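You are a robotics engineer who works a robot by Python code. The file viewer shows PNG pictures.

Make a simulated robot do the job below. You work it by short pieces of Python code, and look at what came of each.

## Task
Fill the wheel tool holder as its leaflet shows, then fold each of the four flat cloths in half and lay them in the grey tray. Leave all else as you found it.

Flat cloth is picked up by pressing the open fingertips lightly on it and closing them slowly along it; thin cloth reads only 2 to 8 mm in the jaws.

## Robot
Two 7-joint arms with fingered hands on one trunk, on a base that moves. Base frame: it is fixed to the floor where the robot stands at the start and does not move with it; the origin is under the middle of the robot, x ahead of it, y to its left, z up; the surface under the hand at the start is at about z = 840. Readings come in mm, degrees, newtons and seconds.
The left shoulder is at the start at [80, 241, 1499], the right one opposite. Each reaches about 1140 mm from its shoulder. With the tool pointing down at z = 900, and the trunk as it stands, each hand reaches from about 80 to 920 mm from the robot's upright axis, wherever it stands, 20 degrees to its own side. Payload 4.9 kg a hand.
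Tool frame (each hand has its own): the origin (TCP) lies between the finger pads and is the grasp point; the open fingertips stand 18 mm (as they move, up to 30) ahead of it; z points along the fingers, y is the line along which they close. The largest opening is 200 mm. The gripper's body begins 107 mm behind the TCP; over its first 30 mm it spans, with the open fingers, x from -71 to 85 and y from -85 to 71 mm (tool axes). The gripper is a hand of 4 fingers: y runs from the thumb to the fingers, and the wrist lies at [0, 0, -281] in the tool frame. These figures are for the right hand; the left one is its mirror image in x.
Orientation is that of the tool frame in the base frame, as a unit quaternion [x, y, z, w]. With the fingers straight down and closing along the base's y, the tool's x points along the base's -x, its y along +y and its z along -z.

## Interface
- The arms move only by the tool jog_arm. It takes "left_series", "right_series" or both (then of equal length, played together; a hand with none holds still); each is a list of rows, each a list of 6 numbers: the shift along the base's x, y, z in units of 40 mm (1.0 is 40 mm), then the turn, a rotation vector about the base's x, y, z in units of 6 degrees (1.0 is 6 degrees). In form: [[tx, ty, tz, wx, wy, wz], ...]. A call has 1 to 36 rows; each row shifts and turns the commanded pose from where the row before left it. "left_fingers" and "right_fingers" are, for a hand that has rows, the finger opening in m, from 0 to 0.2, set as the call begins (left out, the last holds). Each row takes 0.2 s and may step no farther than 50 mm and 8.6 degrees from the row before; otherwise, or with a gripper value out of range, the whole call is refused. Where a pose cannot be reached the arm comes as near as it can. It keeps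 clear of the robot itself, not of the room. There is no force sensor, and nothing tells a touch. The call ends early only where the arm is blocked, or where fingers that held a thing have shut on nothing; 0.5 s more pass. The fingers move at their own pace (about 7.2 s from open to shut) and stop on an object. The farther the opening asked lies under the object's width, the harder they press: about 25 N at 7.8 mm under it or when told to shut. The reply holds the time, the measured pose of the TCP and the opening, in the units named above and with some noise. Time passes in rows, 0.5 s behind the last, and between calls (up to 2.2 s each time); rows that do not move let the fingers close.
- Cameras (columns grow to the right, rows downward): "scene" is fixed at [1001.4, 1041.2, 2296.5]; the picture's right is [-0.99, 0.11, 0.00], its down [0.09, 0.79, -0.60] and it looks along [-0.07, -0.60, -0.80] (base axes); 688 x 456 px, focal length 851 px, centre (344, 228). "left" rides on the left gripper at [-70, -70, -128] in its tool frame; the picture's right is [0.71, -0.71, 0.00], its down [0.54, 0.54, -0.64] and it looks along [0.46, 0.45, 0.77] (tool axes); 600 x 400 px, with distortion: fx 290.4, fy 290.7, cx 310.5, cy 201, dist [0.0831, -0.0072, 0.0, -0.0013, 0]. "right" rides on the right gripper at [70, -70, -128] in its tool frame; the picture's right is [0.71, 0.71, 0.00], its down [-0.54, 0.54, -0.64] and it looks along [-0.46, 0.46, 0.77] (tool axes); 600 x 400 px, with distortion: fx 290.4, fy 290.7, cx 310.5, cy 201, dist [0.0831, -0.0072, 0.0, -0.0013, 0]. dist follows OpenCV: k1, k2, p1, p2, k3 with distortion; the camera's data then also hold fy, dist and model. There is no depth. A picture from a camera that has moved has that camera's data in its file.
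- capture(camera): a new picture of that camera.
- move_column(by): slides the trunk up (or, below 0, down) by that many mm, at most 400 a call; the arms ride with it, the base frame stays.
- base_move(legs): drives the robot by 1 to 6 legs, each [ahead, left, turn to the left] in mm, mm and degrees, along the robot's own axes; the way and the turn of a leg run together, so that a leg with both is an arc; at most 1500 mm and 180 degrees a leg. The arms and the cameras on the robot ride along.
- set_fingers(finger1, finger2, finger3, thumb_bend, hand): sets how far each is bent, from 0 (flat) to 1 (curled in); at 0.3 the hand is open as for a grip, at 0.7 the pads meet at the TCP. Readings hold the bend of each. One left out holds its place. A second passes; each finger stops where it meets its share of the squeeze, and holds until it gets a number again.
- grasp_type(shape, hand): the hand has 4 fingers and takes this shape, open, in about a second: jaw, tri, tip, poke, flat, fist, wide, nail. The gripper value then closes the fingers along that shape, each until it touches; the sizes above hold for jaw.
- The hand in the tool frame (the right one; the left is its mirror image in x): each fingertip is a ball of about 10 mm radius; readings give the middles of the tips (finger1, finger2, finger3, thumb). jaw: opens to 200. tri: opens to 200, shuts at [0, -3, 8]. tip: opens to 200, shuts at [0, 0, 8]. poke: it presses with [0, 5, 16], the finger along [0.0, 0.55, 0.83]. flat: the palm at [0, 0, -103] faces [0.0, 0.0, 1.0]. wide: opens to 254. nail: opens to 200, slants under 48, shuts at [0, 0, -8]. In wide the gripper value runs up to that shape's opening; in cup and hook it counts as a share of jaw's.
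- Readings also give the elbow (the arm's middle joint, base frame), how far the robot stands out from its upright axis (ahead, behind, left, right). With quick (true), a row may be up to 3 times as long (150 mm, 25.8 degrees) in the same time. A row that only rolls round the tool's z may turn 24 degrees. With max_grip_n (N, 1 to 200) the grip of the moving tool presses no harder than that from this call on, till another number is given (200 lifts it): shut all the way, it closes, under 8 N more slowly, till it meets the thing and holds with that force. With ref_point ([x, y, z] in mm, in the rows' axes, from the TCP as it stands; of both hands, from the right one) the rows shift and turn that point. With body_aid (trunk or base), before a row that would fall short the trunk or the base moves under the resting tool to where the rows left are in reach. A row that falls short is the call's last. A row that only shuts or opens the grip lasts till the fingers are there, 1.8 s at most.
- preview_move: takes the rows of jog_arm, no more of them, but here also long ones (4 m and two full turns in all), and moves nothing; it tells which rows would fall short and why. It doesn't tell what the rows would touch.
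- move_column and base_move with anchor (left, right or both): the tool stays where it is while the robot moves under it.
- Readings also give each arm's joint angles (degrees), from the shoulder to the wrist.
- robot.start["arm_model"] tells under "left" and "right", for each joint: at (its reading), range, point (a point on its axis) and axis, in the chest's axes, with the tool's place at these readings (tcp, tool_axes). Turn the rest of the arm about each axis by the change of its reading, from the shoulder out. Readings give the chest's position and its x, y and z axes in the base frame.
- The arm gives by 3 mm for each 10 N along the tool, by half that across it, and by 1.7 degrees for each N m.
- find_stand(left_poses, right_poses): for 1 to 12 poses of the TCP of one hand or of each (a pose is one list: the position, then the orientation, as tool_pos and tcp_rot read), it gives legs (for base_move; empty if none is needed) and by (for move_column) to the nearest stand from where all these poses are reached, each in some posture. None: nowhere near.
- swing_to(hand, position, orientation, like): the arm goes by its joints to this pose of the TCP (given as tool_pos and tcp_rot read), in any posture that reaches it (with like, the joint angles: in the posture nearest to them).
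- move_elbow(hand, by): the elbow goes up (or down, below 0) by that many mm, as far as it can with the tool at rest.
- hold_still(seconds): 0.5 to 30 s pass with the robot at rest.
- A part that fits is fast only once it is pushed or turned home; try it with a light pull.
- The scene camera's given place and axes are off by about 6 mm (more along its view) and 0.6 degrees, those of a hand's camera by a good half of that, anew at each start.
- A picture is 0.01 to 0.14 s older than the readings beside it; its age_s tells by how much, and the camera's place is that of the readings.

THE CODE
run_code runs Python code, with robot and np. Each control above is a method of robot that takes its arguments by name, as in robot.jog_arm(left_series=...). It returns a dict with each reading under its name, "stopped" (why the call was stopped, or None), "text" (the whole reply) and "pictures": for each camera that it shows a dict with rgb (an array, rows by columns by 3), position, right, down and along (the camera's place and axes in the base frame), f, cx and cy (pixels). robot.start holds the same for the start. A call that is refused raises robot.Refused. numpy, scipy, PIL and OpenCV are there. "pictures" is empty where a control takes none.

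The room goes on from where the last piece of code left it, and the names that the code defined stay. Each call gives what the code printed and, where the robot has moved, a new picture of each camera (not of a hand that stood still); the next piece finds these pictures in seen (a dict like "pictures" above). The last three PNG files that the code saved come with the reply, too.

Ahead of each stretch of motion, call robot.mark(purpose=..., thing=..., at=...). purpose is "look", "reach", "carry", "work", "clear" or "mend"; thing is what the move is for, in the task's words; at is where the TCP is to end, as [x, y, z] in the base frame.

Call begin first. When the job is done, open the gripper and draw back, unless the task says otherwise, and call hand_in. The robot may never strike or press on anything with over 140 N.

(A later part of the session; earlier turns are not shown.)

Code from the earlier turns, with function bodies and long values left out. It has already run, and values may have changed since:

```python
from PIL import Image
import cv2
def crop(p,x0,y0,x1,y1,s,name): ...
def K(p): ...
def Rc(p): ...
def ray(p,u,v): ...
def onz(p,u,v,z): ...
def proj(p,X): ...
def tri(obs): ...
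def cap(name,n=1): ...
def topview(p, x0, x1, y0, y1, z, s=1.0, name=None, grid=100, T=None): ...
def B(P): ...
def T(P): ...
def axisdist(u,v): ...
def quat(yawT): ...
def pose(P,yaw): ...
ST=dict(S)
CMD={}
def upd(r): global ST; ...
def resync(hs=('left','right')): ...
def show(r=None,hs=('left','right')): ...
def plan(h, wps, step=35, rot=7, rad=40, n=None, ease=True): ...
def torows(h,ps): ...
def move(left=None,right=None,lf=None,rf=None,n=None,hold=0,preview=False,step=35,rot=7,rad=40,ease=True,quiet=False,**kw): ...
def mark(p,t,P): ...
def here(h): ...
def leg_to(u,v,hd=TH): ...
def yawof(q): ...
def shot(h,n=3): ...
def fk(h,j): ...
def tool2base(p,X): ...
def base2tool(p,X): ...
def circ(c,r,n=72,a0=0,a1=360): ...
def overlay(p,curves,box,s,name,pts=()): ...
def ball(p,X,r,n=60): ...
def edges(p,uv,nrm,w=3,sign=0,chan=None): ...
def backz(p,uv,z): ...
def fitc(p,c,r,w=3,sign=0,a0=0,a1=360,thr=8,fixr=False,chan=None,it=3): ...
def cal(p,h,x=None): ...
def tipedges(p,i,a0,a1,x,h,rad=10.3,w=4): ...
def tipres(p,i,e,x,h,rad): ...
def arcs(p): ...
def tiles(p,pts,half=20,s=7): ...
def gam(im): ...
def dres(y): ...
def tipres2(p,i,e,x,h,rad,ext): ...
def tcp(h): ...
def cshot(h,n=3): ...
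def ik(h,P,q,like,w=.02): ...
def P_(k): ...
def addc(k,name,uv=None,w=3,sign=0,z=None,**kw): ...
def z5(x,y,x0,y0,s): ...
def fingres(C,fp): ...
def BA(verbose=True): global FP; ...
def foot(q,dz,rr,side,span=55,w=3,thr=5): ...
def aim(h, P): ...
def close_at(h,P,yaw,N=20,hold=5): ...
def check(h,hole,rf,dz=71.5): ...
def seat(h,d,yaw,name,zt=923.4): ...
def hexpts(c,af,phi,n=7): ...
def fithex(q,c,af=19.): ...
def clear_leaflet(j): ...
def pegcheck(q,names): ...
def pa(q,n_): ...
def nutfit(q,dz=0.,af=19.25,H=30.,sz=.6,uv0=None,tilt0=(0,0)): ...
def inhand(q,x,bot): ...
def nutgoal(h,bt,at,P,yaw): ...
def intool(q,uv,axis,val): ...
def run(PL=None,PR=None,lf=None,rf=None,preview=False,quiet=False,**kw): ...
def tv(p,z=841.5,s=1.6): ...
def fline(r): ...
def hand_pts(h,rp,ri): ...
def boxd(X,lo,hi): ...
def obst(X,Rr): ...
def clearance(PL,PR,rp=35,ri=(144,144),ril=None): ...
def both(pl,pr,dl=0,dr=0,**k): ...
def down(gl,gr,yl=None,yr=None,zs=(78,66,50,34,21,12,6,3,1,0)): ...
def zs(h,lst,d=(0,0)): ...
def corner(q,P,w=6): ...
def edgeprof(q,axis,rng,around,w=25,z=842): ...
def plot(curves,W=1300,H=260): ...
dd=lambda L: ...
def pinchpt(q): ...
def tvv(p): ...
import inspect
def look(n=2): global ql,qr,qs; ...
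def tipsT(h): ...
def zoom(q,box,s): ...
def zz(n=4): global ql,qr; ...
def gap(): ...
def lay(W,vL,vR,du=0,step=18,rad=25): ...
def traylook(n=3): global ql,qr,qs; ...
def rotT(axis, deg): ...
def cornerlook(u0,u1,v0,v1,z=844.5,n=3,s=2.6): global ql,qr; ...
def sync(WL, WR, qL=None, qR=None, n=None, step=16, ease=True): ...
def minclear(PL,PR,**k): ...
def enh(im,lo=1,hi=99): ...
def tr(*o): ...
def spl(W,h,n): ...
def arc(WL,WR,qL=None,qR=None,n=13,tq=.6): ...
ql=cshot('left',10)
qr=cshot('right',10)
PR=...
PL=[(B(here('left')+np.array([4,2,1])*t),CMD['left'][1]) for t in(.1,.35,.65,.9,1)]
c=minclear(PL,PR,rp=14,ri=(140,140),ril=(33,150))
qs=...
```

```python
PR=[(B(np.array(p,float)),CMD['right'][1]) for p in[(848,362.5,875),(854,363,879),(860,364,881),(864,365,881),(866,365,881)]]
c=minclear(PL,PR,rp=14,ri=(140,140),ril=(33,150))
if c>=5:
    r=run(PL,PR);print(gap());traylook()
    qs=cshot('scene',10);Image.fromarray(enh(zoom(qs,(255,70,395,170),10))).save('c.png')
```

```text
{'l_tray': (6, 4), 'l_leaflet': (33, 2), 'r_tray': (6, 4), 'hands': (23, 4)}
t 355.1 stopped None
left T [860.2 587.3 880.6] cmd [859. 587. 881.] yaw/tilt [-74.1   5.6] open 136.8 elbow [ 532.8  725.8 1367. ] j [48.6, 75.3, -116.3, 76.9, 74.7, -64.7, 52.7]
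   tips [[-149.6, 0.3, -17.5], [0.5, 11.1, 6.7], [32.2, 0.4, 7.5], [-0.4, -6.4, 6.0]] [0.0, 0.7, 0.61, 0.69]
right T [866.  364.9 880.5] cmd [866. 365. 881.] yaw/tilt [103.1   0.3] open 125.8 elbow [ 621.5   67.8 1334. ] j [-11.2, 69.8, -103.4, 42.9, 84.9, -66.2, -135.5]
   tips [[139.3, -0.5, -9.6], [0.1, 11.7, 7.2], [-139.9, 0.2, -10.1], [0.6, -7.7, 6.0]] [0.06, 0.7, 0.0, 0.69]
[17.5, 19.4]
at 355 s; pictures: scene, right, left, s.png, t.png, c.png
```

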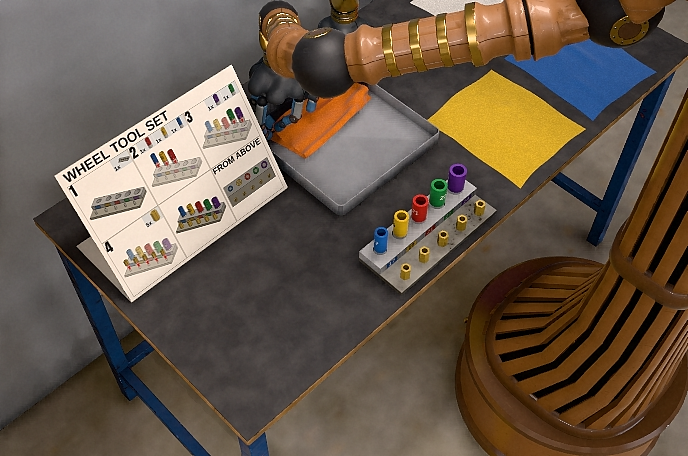

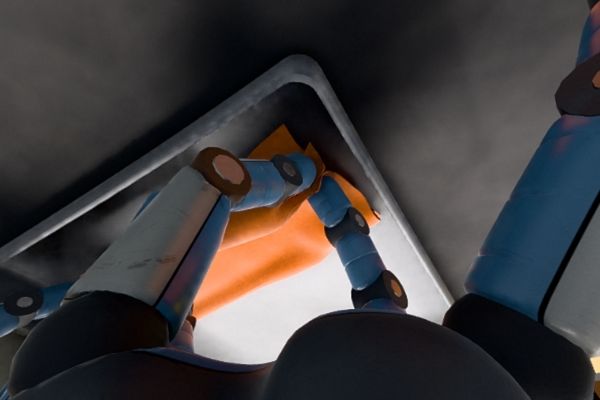

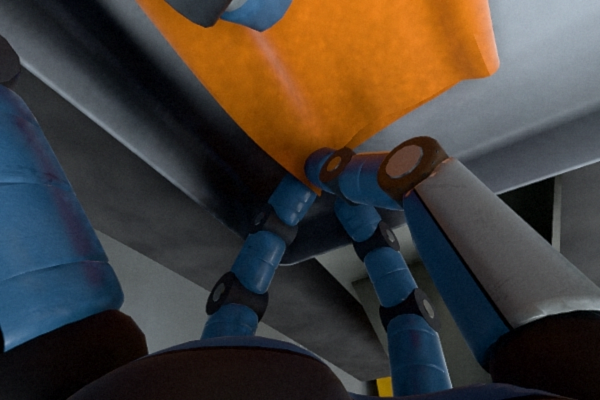

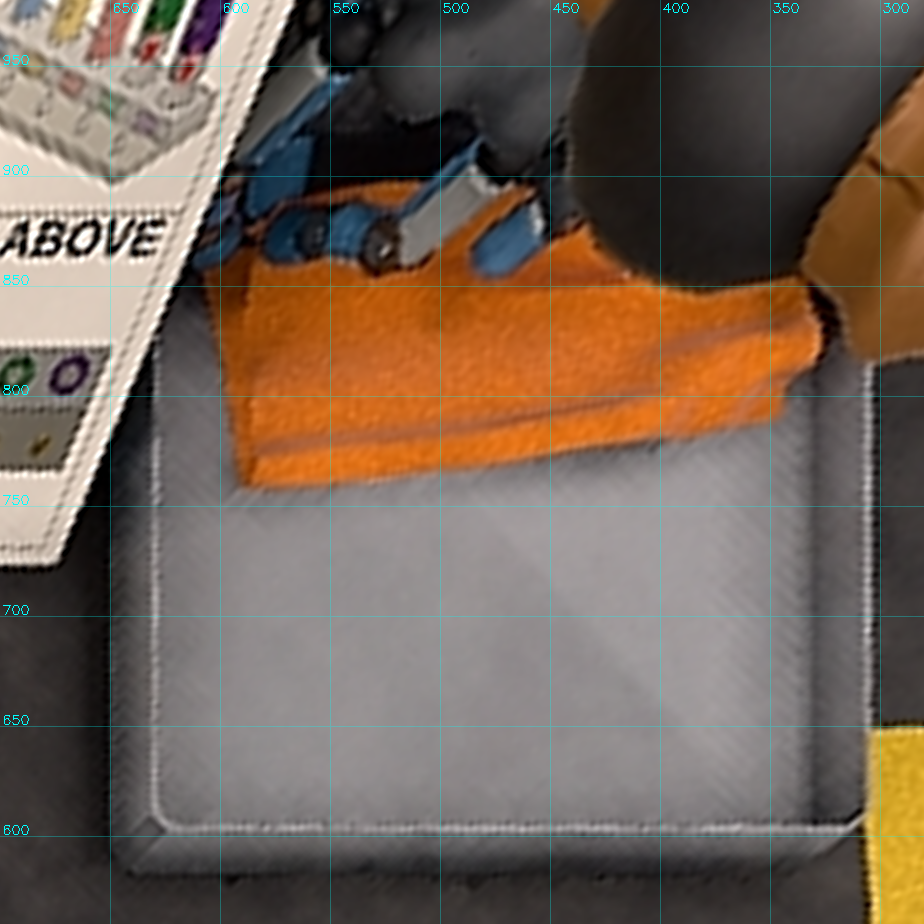

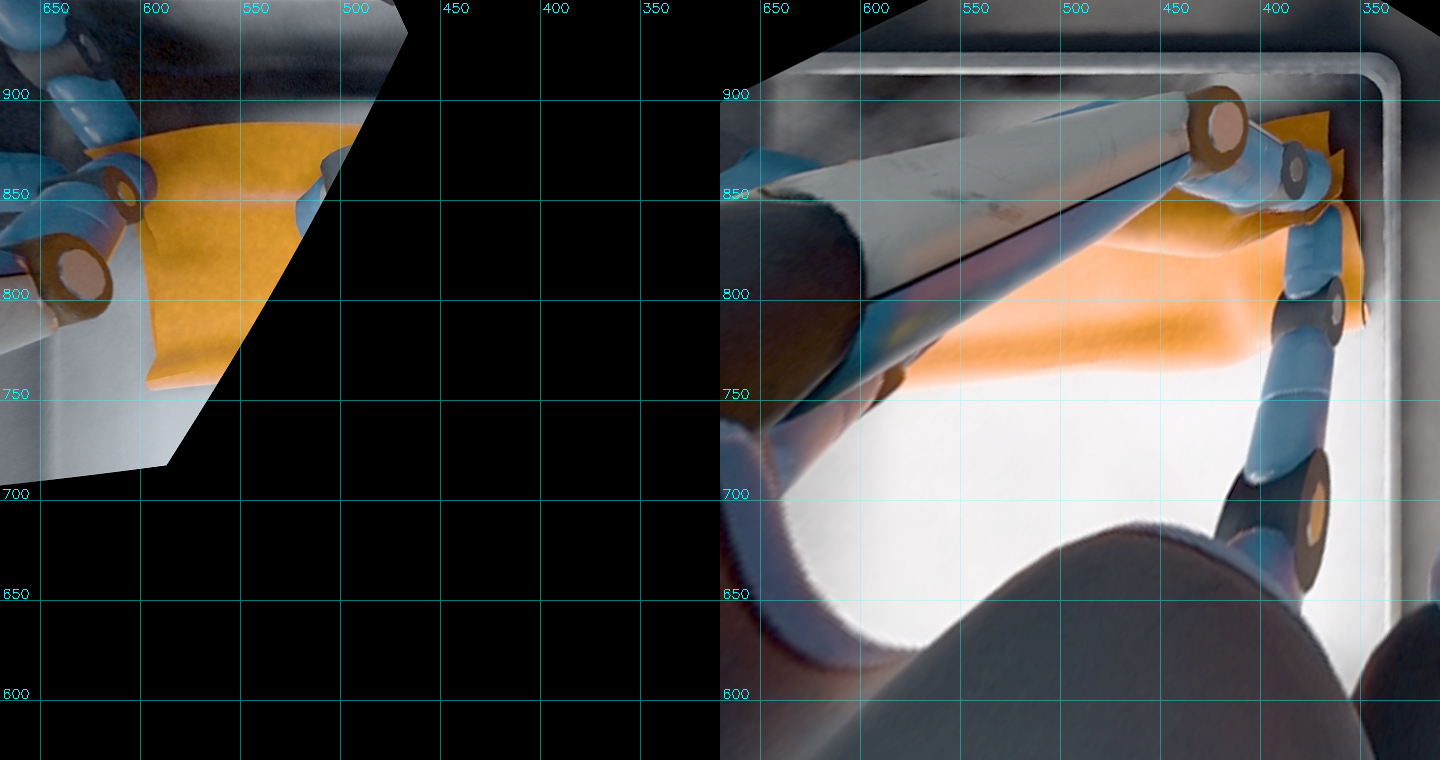

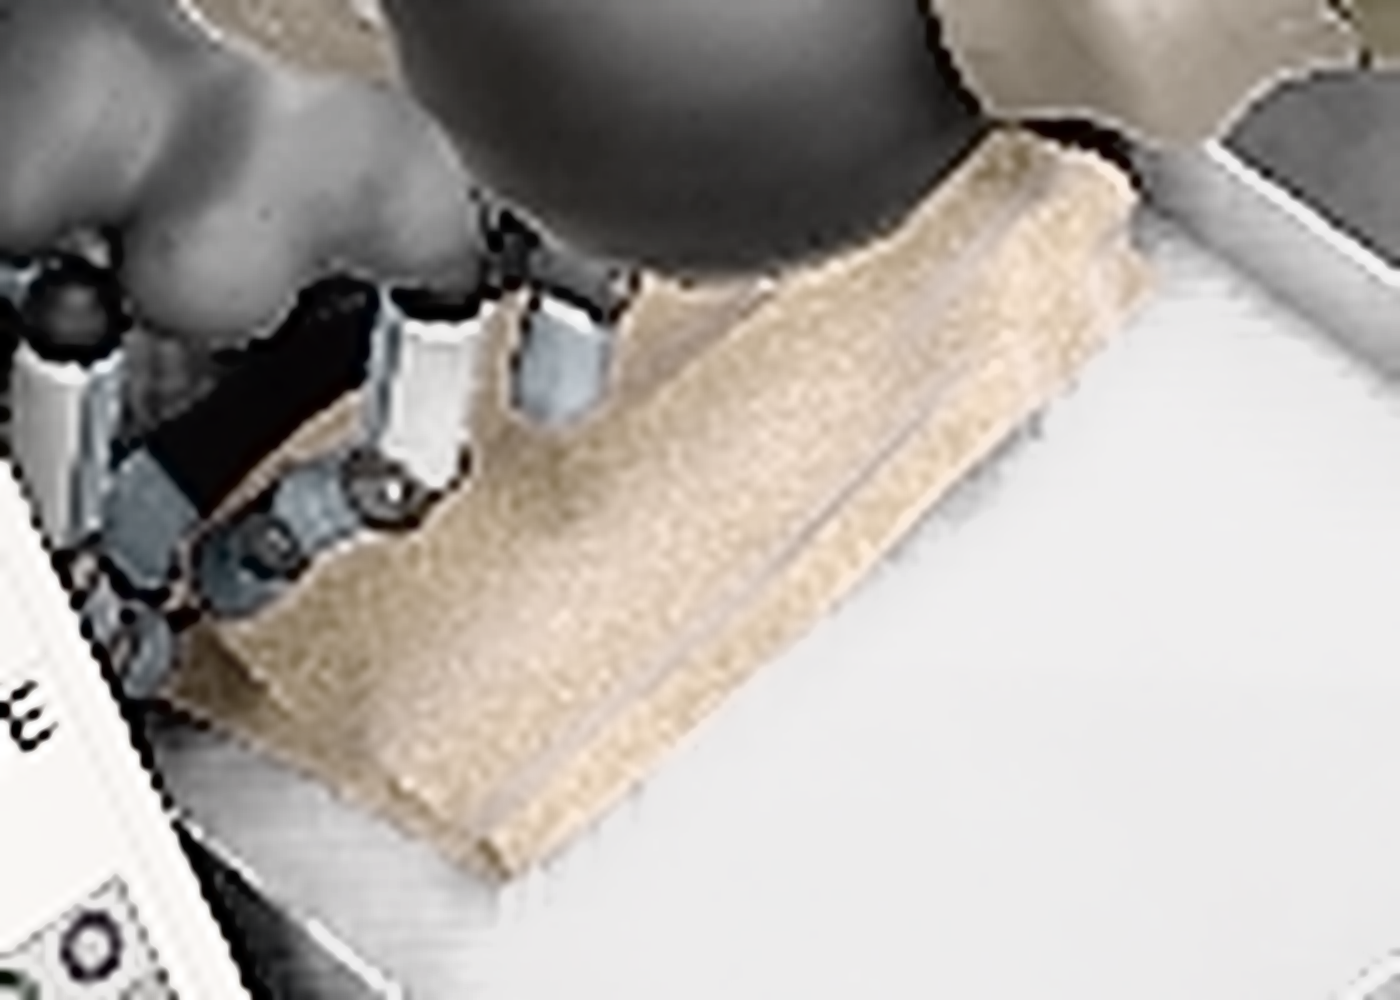

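```python
mark('clear','orange cloth',[850,560,965])
r=upd(robot.set_fingers(finger2=.645,thumb_bend=.675,hand='right'))
r=upd(robot.set_fingers(finger2=.665,thumb_bend=.65,hand='left'))
PL,PR=both([([859,585,915],None),([856,562,965],None)],[([866,365,915],None),([858,340,965],None)],step=18,rad=25)
if minclear(PL,PR,rp=17,ri=(140,140),ril=(33,150))>=4:
    r=run(PL,PR);print(gap());traylook()
    qs=cshot('scene',10);Image.fromarray(enh(zoom(qs,(245,60,395,170),9))).save('c.png')
```

```text
{'l_tray': (9, 0), 'l_leaflet': (26, 3), 'r_tray': (8, 0), 'hands': (23, 0)}
t 359.1 stopped None
left T [857.6 562.  964.8] cmd [856. 562. 965.] yaw/tilt [-74.1   5.6] open 138.7 elbow [ 535.1  741.8 1417. ] j [50.0, 81.7, -113.0, 86.5, 77.5, -70.2, 57.6]
   tips [[-149.6, 0.3, -17.5], [-0.2, 19.2, 7.0], [32.2, 0.4, 7.5], [-0.4, -21.9, 7.4]] [0.0, 0.66, 0.61, 0.65]
right T [857.3 340.4 965.1] cmd [858. 340. 965.] yaw/tilt [103.1   0.3] open 126.7 elbow [ 652.5    0.3 1387. ] j [-1.7, 77.0, -104.6, 61.8, 84.5, -71.1, -127.1]
   tips [[139.3, -0.5, -9.6], [0.5, 23.8, 7.3], [-139.9, 0.2, -10.1], [0.2, -17.3, 7.6]] [0.06, 0.64, 0.0, 0.67]
[41.1, 41.1]
at 359 s; pictures: scene, right, left, s.png, t.png, c.png
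```

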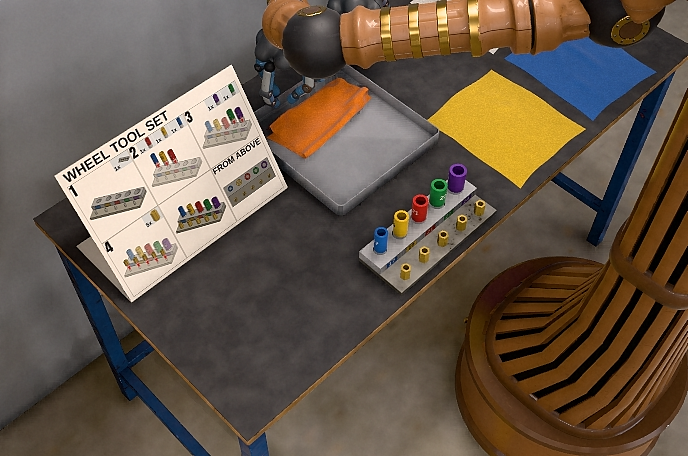

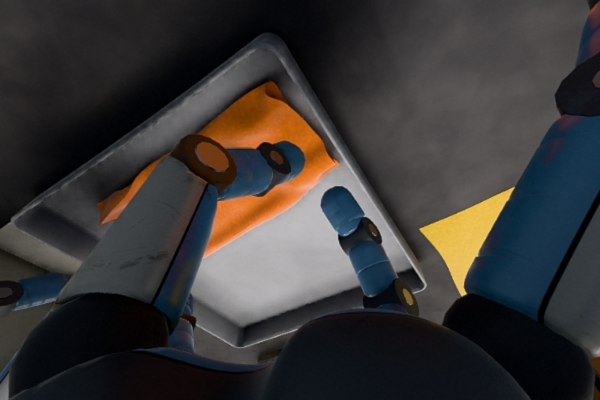

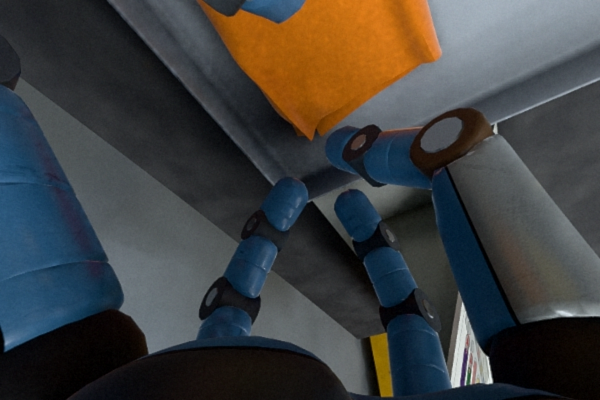

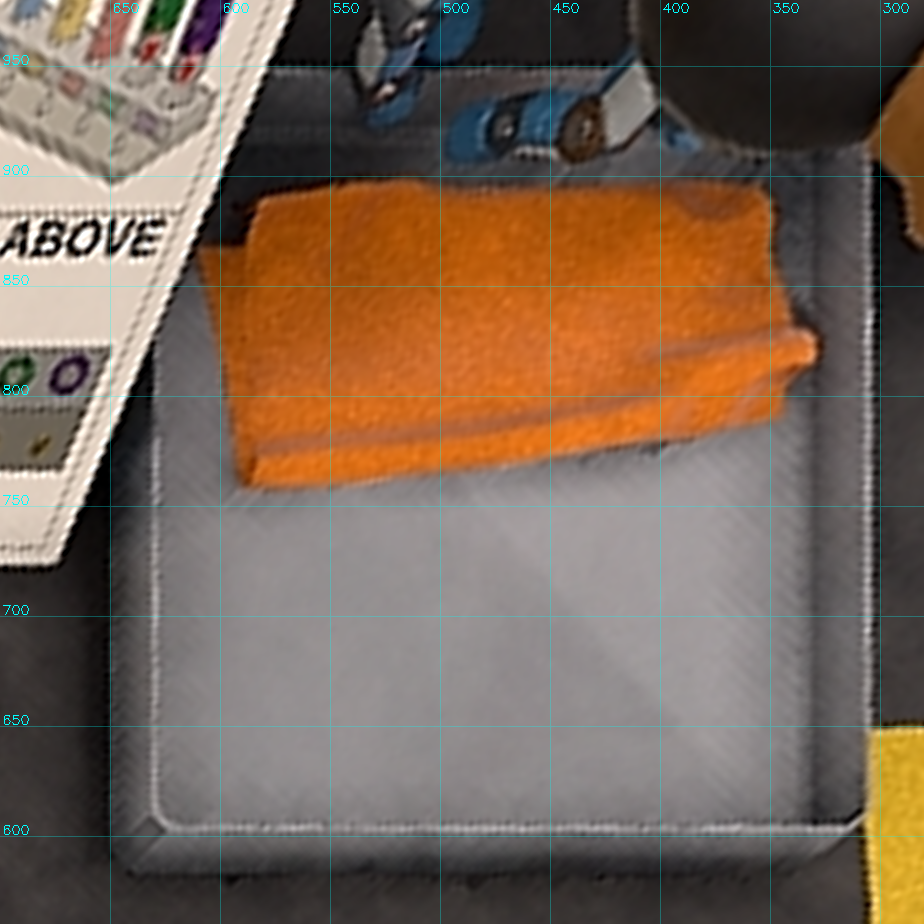

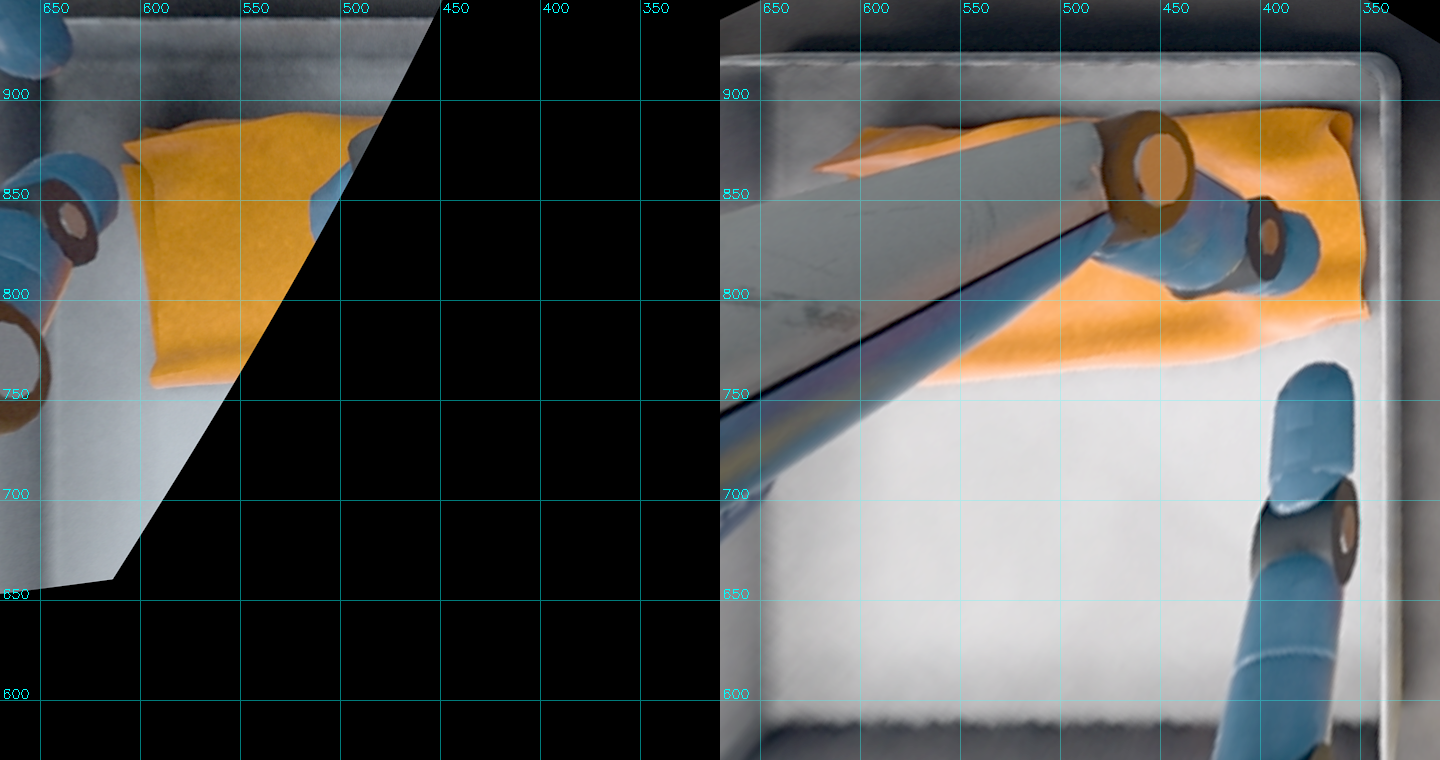

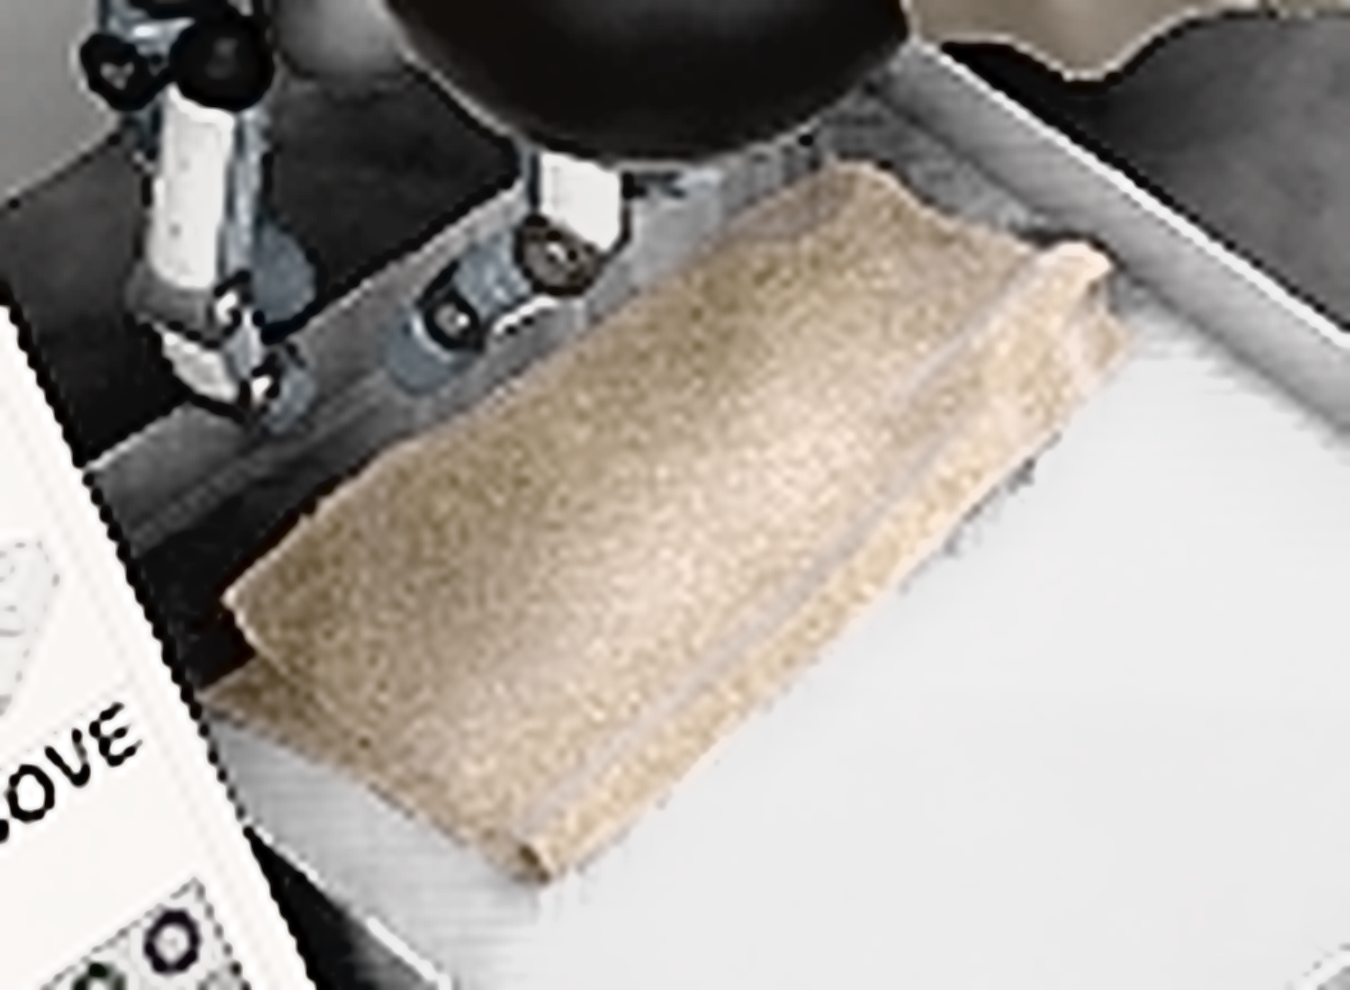

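```python
def qLn(y): return rotT([1,0,0],5.5)*quat(y)
gl=np.array([833,-3,860.]);gr=np.array([837,-227,860.])
PL,PR=both([([845,300,965],None),(gl+[0,60,95],qLn(-81)),(gl+[0,0,45],None)],[([848,76,965],None),(gr+[0,60,95],99),(gr+[0,0,45],None)],step=36,rad=60)
minclear(PL,PR,rp=33,ri=(140,140),ril=(33,150));print(len(PL))
run(PL+[(B(gl),PL[-1][1])],PR+[(B(gr),PR[-1][1])],preview=True)
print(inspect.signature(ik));print(robot.start['arm_model']['right'] if False else [j['range'] for j in robot.start['arm_model']['right']['joints']] if 'joints' in robot.start['arm_model']['right'] else robot.start['arm_model']['right'].keys())
```

```text
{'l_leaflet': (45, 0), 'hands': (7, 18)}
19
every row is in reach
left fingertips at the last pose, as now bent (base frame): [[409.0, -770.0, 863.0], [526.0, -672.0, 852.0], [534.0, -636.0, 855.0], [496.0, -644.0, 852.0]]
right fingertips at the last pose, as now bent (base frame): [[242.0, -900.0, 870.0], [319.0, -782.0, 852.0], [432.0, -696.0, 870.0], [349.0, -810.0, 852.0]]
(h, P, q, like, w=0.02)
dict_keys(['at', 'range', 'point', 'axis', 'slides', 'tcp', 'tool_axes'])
at 359 s; pictures: scene
```

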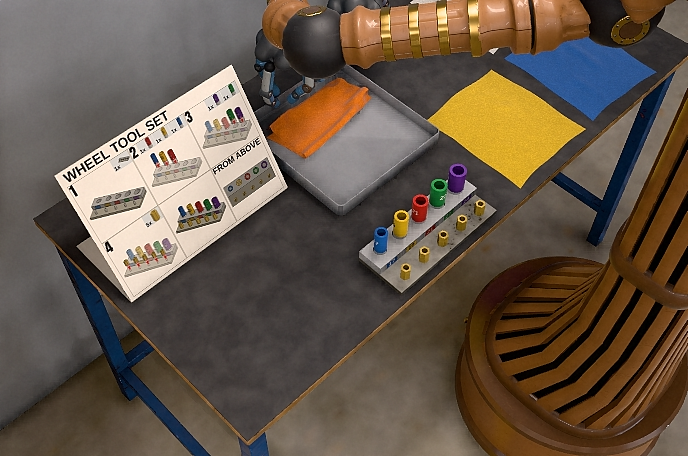

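```python
mark('reach','white cloth',gl)
r=upd(robot.set_fingers(finger2=.615,thumb_bend=.615,hand='left'))
PL,PR=both([([845,300,965],None),(gl+[0,60,95],qLn(-80)),(gl+[0,0,45],None)],[([848,76,965],None),(gr+[0,60,95],100),(gr+[0,0,45],None)],step=36,rad=60)
if minclear(PL,PR,rp=33,ri=(146,146),ril=(33,150))>=7:
    r=run(PL,PR,rf=44);print(gap());cornerlook(670,1000,-265,35,z=841.5,s=2.4)
```

```text
{'l_leaflet': (45, 0), 'hands': (10, 15)}
t 365.0 stopped None
left T [835.3  -3.  905.1] cmd [833.  -3. 905.] yaw/tilt [-80.1   5.3] open 140.3 elbow [ 621.6  298.6 1343. ] j [-12.6, 70.7, -101.4, 47.5, 80.1, -73.5, 74.4]
   tips [[-149.6, 0.3, -17.5], [0.5, 30.6, 7.7], [32.2, 0.4, 7.5], [0.3, -31.8, 7.5]] [0.0, 0.61, 0.61, 0.61]
right T [ 836.8 -227.1  904.7] cmd [ 837. -227.  905.] yaw/tilt [100.2   0.2] open 42.3 elbow [ 505.8 -382.4 1392. ] j [54.0, 78.7, -117.5, 81.7, 81.3, -61.6, -157.4]
   tips [[145.1, 0.1, -11.7], [0.4, 32.7, 7.2], [-146.3, 0.3, -13.0], [0.1, -31.0, 8.0]] [0.0, 0.61, 0.0, 0.62]
[62.4, 63.7]
at 365 s; pictures: scene, right, left, t.png
```

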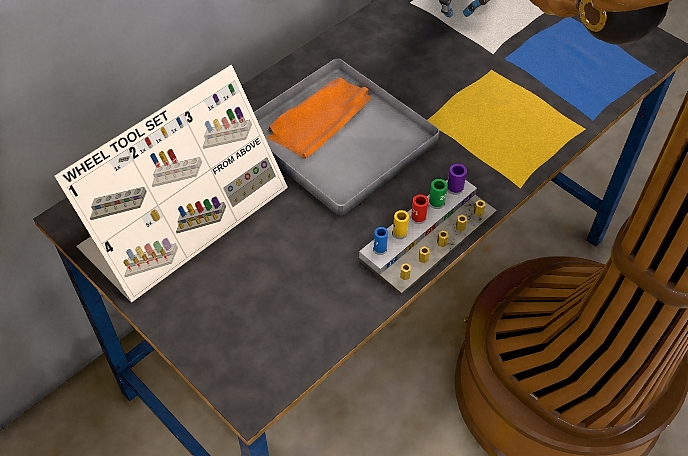

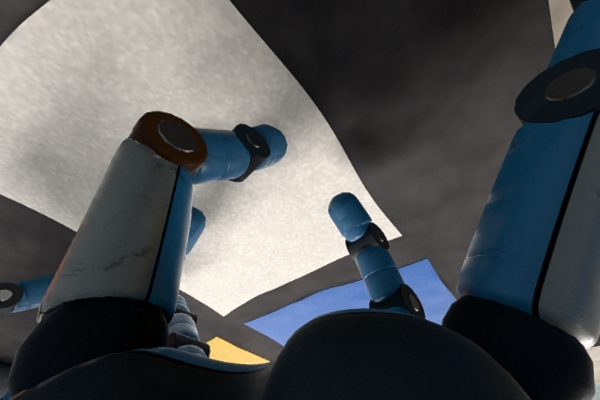

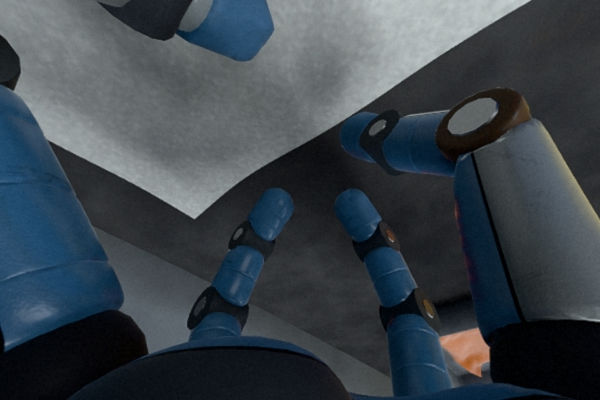

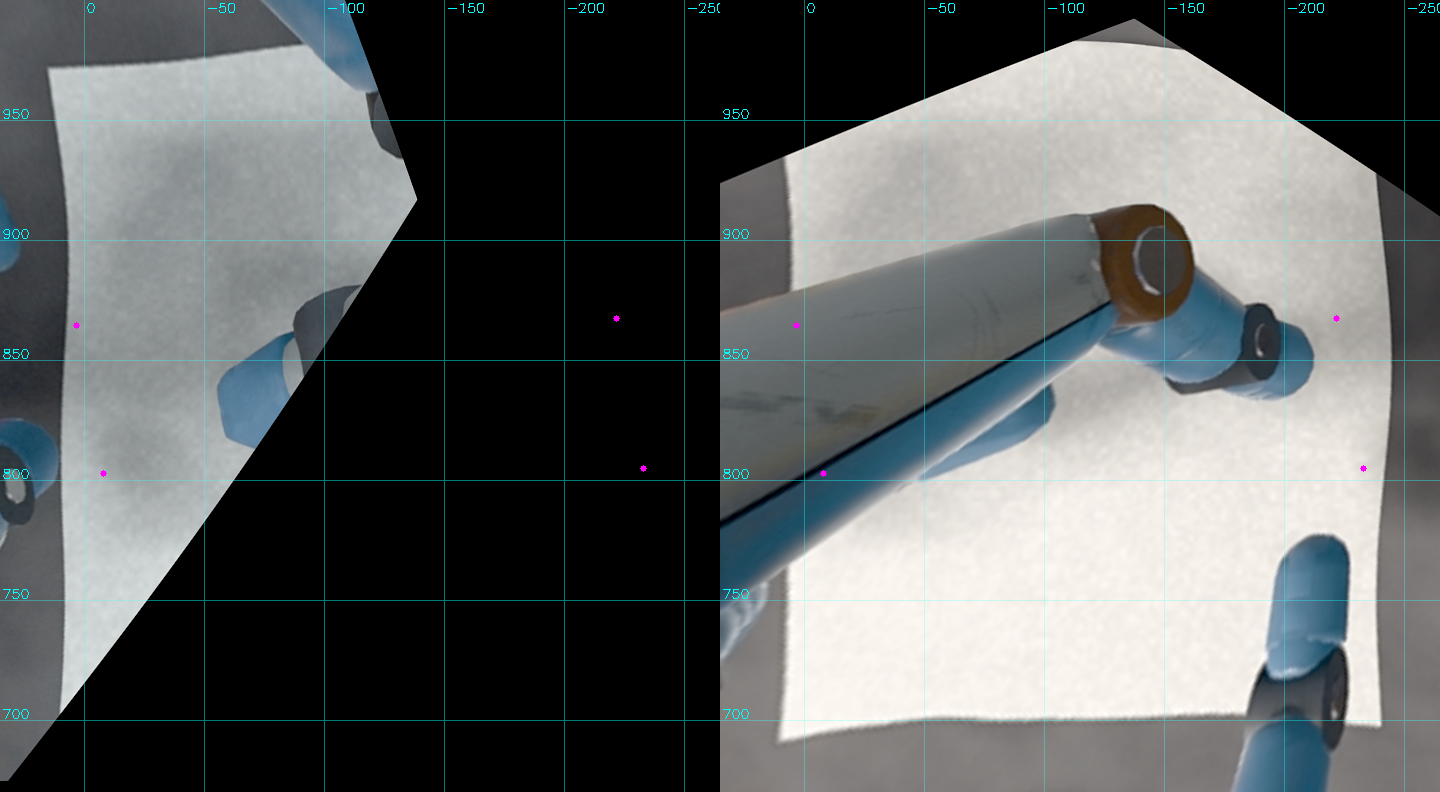

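```python
gl=np.array([832.6,-6.5,857.5]);gr=np.array([838,-227,857.9])
l0=here('left');r0=here('right')
Z=(40,29,18,10,5,2,.5,0)
PL=[(B(gl+(l0-gl)*[min(1,z/45),min(1,z/45),0]+[0,0,z]),CMD['left'][1]) for z in Z];PR=[(B(gr+(r0-gr)*[min(1,z/45),min(1,z/45),0]+[0,0,z]),CMD['right'][1]) for z in Z]
assert minclear(PL,PR,rp=32,ri=(146,146),ril=(33,150))>=6
r=run(PL,PR);print(tipsT('left').tolist(),tipsT('right').tolist())
def step(b,hs=('left','right'),first=False):
    for h in hs:
        kw=(dict(finger1=0,finger3=0) if h=='right' else {}) if first else {}
        upd(robot.set_fingers(finger2=b,thumb_bend=b,hand=h,**kw))
    print(b,gap(),[np.round(T(ST[h+'_tool_pos'])[2]-here(h)[2],1) for h in('left','right')],tipsT('left')[[1,3]].tolist(),tipsT('right')[[1,3]].tolist())
def pz(n=3,s=2.6):
    global ql,qr
    ql=cshot('left',n);qr=cshot('right',n)
    return np.hstack([zoom(ql,(190,70,440,260),s),zoom(qr,(180,70,430,260),s)])
Image.fromarray(pz()).save('z.png')
```

```text
{'hands': (8, 5)}
t 367.0 stopped None
left T [834.2  -5.7 860.8] cmd [832.6  -6.5 857.5] yaw/tilt [-80.2   5.3] open 140.3 elbow [ 599.  268. 1317.] j [-17.5, 67.0, -99.9, 37.0, 80.5, -70.5, 69.1]
   tips [[-149.6, 0.3, -17.5], [-0.3, 33.4, 8.7], [32.2, 0.4, 7.5], [0.3, -31.6, 9.3]] [0.0, 0.61, 0.61, 0.62]
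right T [ 837.3 -226.5  859.5] cmd [ 838.  -227.   857.9] yaw/tilt [100.2   0.2] open 43.9 elbow [ 512.3 -366.  1364. ] j [51.9, 75.2, -119.2, 76.3, 80.5, -58.8, -159.3]
   tips [[145.1, 0.1, -11.7], [0.4, 32.7, 7.2], [-146.3, 0.3, -13.0], [0.1, -31.0, 8.0]] [0.0, 0.61, 0.0, 0.61]
[[860.1, -154.0, 864.4], [867.0, 0.6, 852.4], [829.0, 26.7, 856.3], [802.9, -9.9, 851.3]] [[862.9, -369.4, 871.3], [805.2, -232.7, 852.4], [811.3, -82.6, 872.4], [867.8, -221.2, 851.4]]
at 367 s; pictures: scene, right, left, z.png
```

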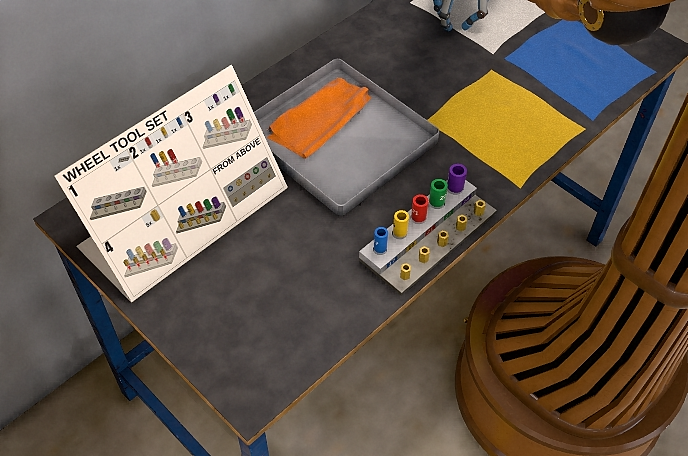

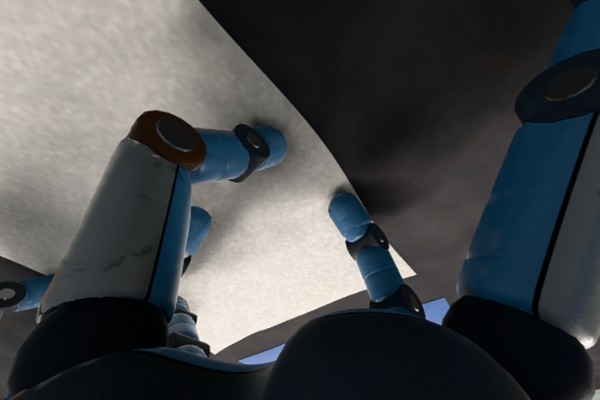

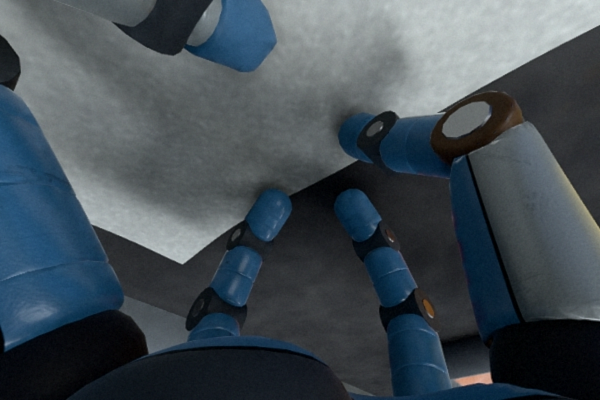

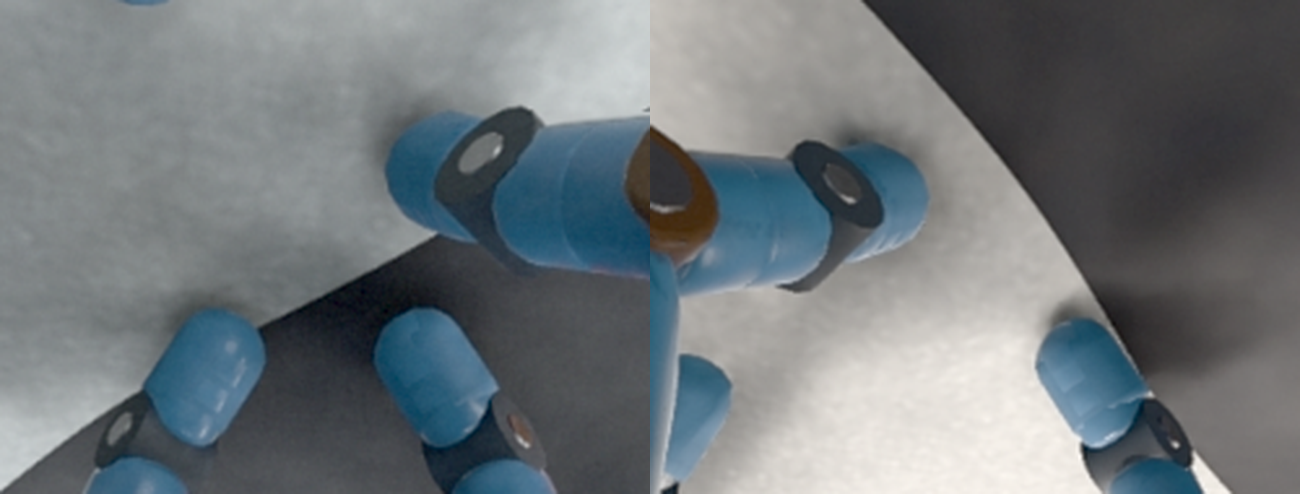

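```python
mark('work','white cloth',gl)
r=run(zs('left',[1.5]),None,quiet=True)
step(.642,first=True);a=pz()
step(.668);b=pz()
Image.fromarray(np.vstack([a,b])).save('z.png');cornerlook(670,1000,-265,35,z=841.5,s=2.4)
```

```text
0.642 [50.8, 53.8] [np.float64(1.4), np.float64(2.5)] [[857.9, -1.5, 852.7], [807.9, -10.4, 852.3]] [[807.6, -232.6, 851.5], [860.5, -223.0, 852.8]]
0.668 [42.4, 45.5] [np.float64(1.1), np.float64(3.5)] [[854.8, -2.2, 852.5], [813.0, -9.4, 852.0]] [[810.8, -232.0, 851.4], [855.4, -223.2, 853.2]]
at 373 s; pictures: scene, right, z.png, t.png
```

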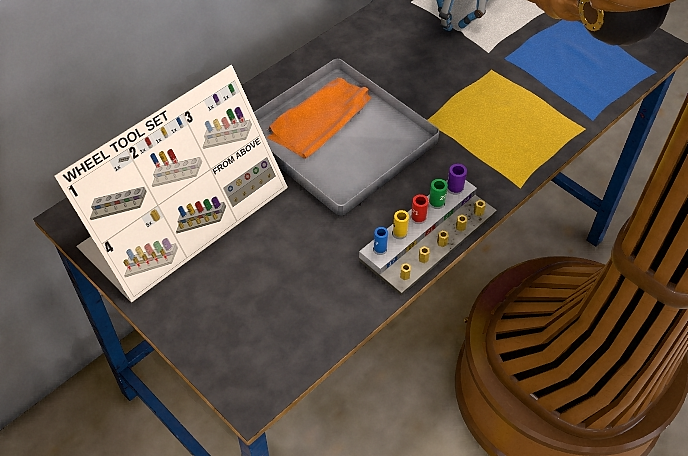

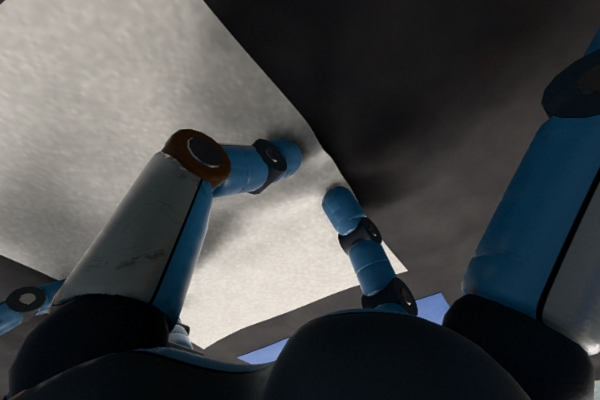

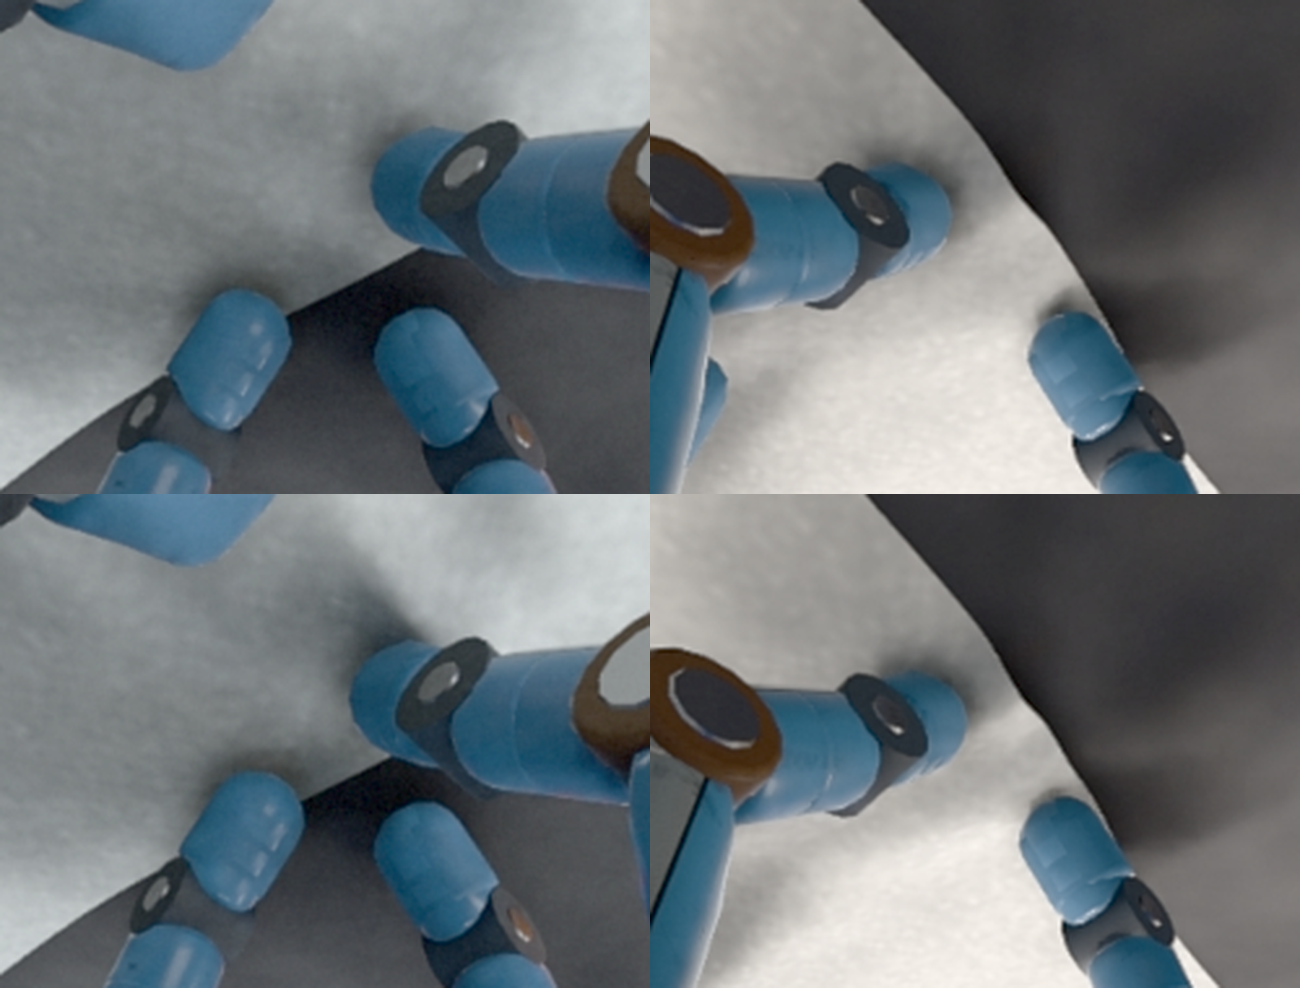

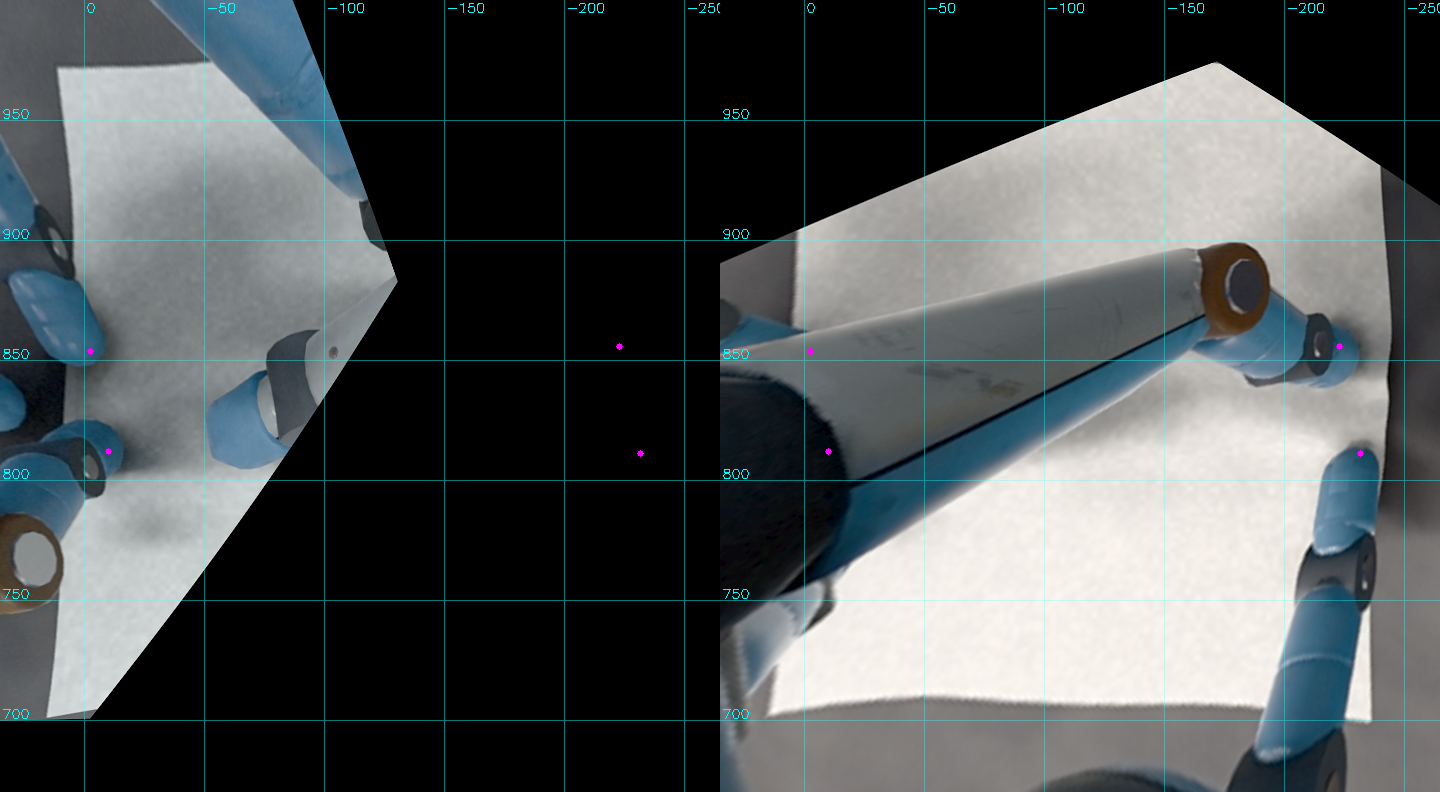

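```python
show();print(gap())
ql=cshot('left',14);qr=cshot('right',14);qs=cshot('scene',14)
def stretch(im,lo=25,hi=99.5,sig=1.2):
    g=cv2.GaussianBlur(im.astype(np.float32).mean(2),(0,0),sig);m=(np.abs(im[...,2].astype(int)-im[...,0])<25)&(g>np.percentile(g,lo))
    a,b=np.percentile(g[m],[3,hi]);x=np.clip((g-a)/(b-a),0,1);return (np.stack([x]*3,2)*255*.8+im*.2).astype(np.uint8)
Image.fromarray(np.hstack([stretch(zoom(ql,(60,0,520,290),1.6)),stretch(zoom(qr,(60,30,420,320),1.6))])).save('a.png')
Image.fromarray(stretch(zoom(qs,(400,0,560,60),9),60)).save('c.png')
```

```text
left T [834.5  -6.4 860.1] cmd [832.6  -6.5 859. ] yaw/tilt [-80.1   5.3] open 138.5 elbow [ 599.  268. 1316.] j [-17.5, 67.0, -100.1, 37.4, 80.1, -70.3, 69.6]
   tips [[-149.6, 0.3, -17.5], [-0.1, 20.6, 7.9], [32.2, 0.4, 7.5], [0.0, -21.8, 7.8]] [0.0, 0.66, 0.61, 0.65]
right T [ 835.5 -227.4  861.4] cmd [ 838.  -227.   857.9] yaw/tilt [100.2   0.9] open 141.9 elbow [ 513.7 -365.8 1365. ] j [51.7, 75.3, -119.1, 76.1, 81.0, -59.6, -159.5]
   tips [[153.2, 0.1, -19.8], [0.1, 25.0, 10.4], [-153.6, 0.2, -20.7], [-0.7, -20.4, 7.9]] [0.0, 0.63, 0.0, 0.66]
[42.4, 45.5]
at 373 s; pictures: a.png, c.png
```

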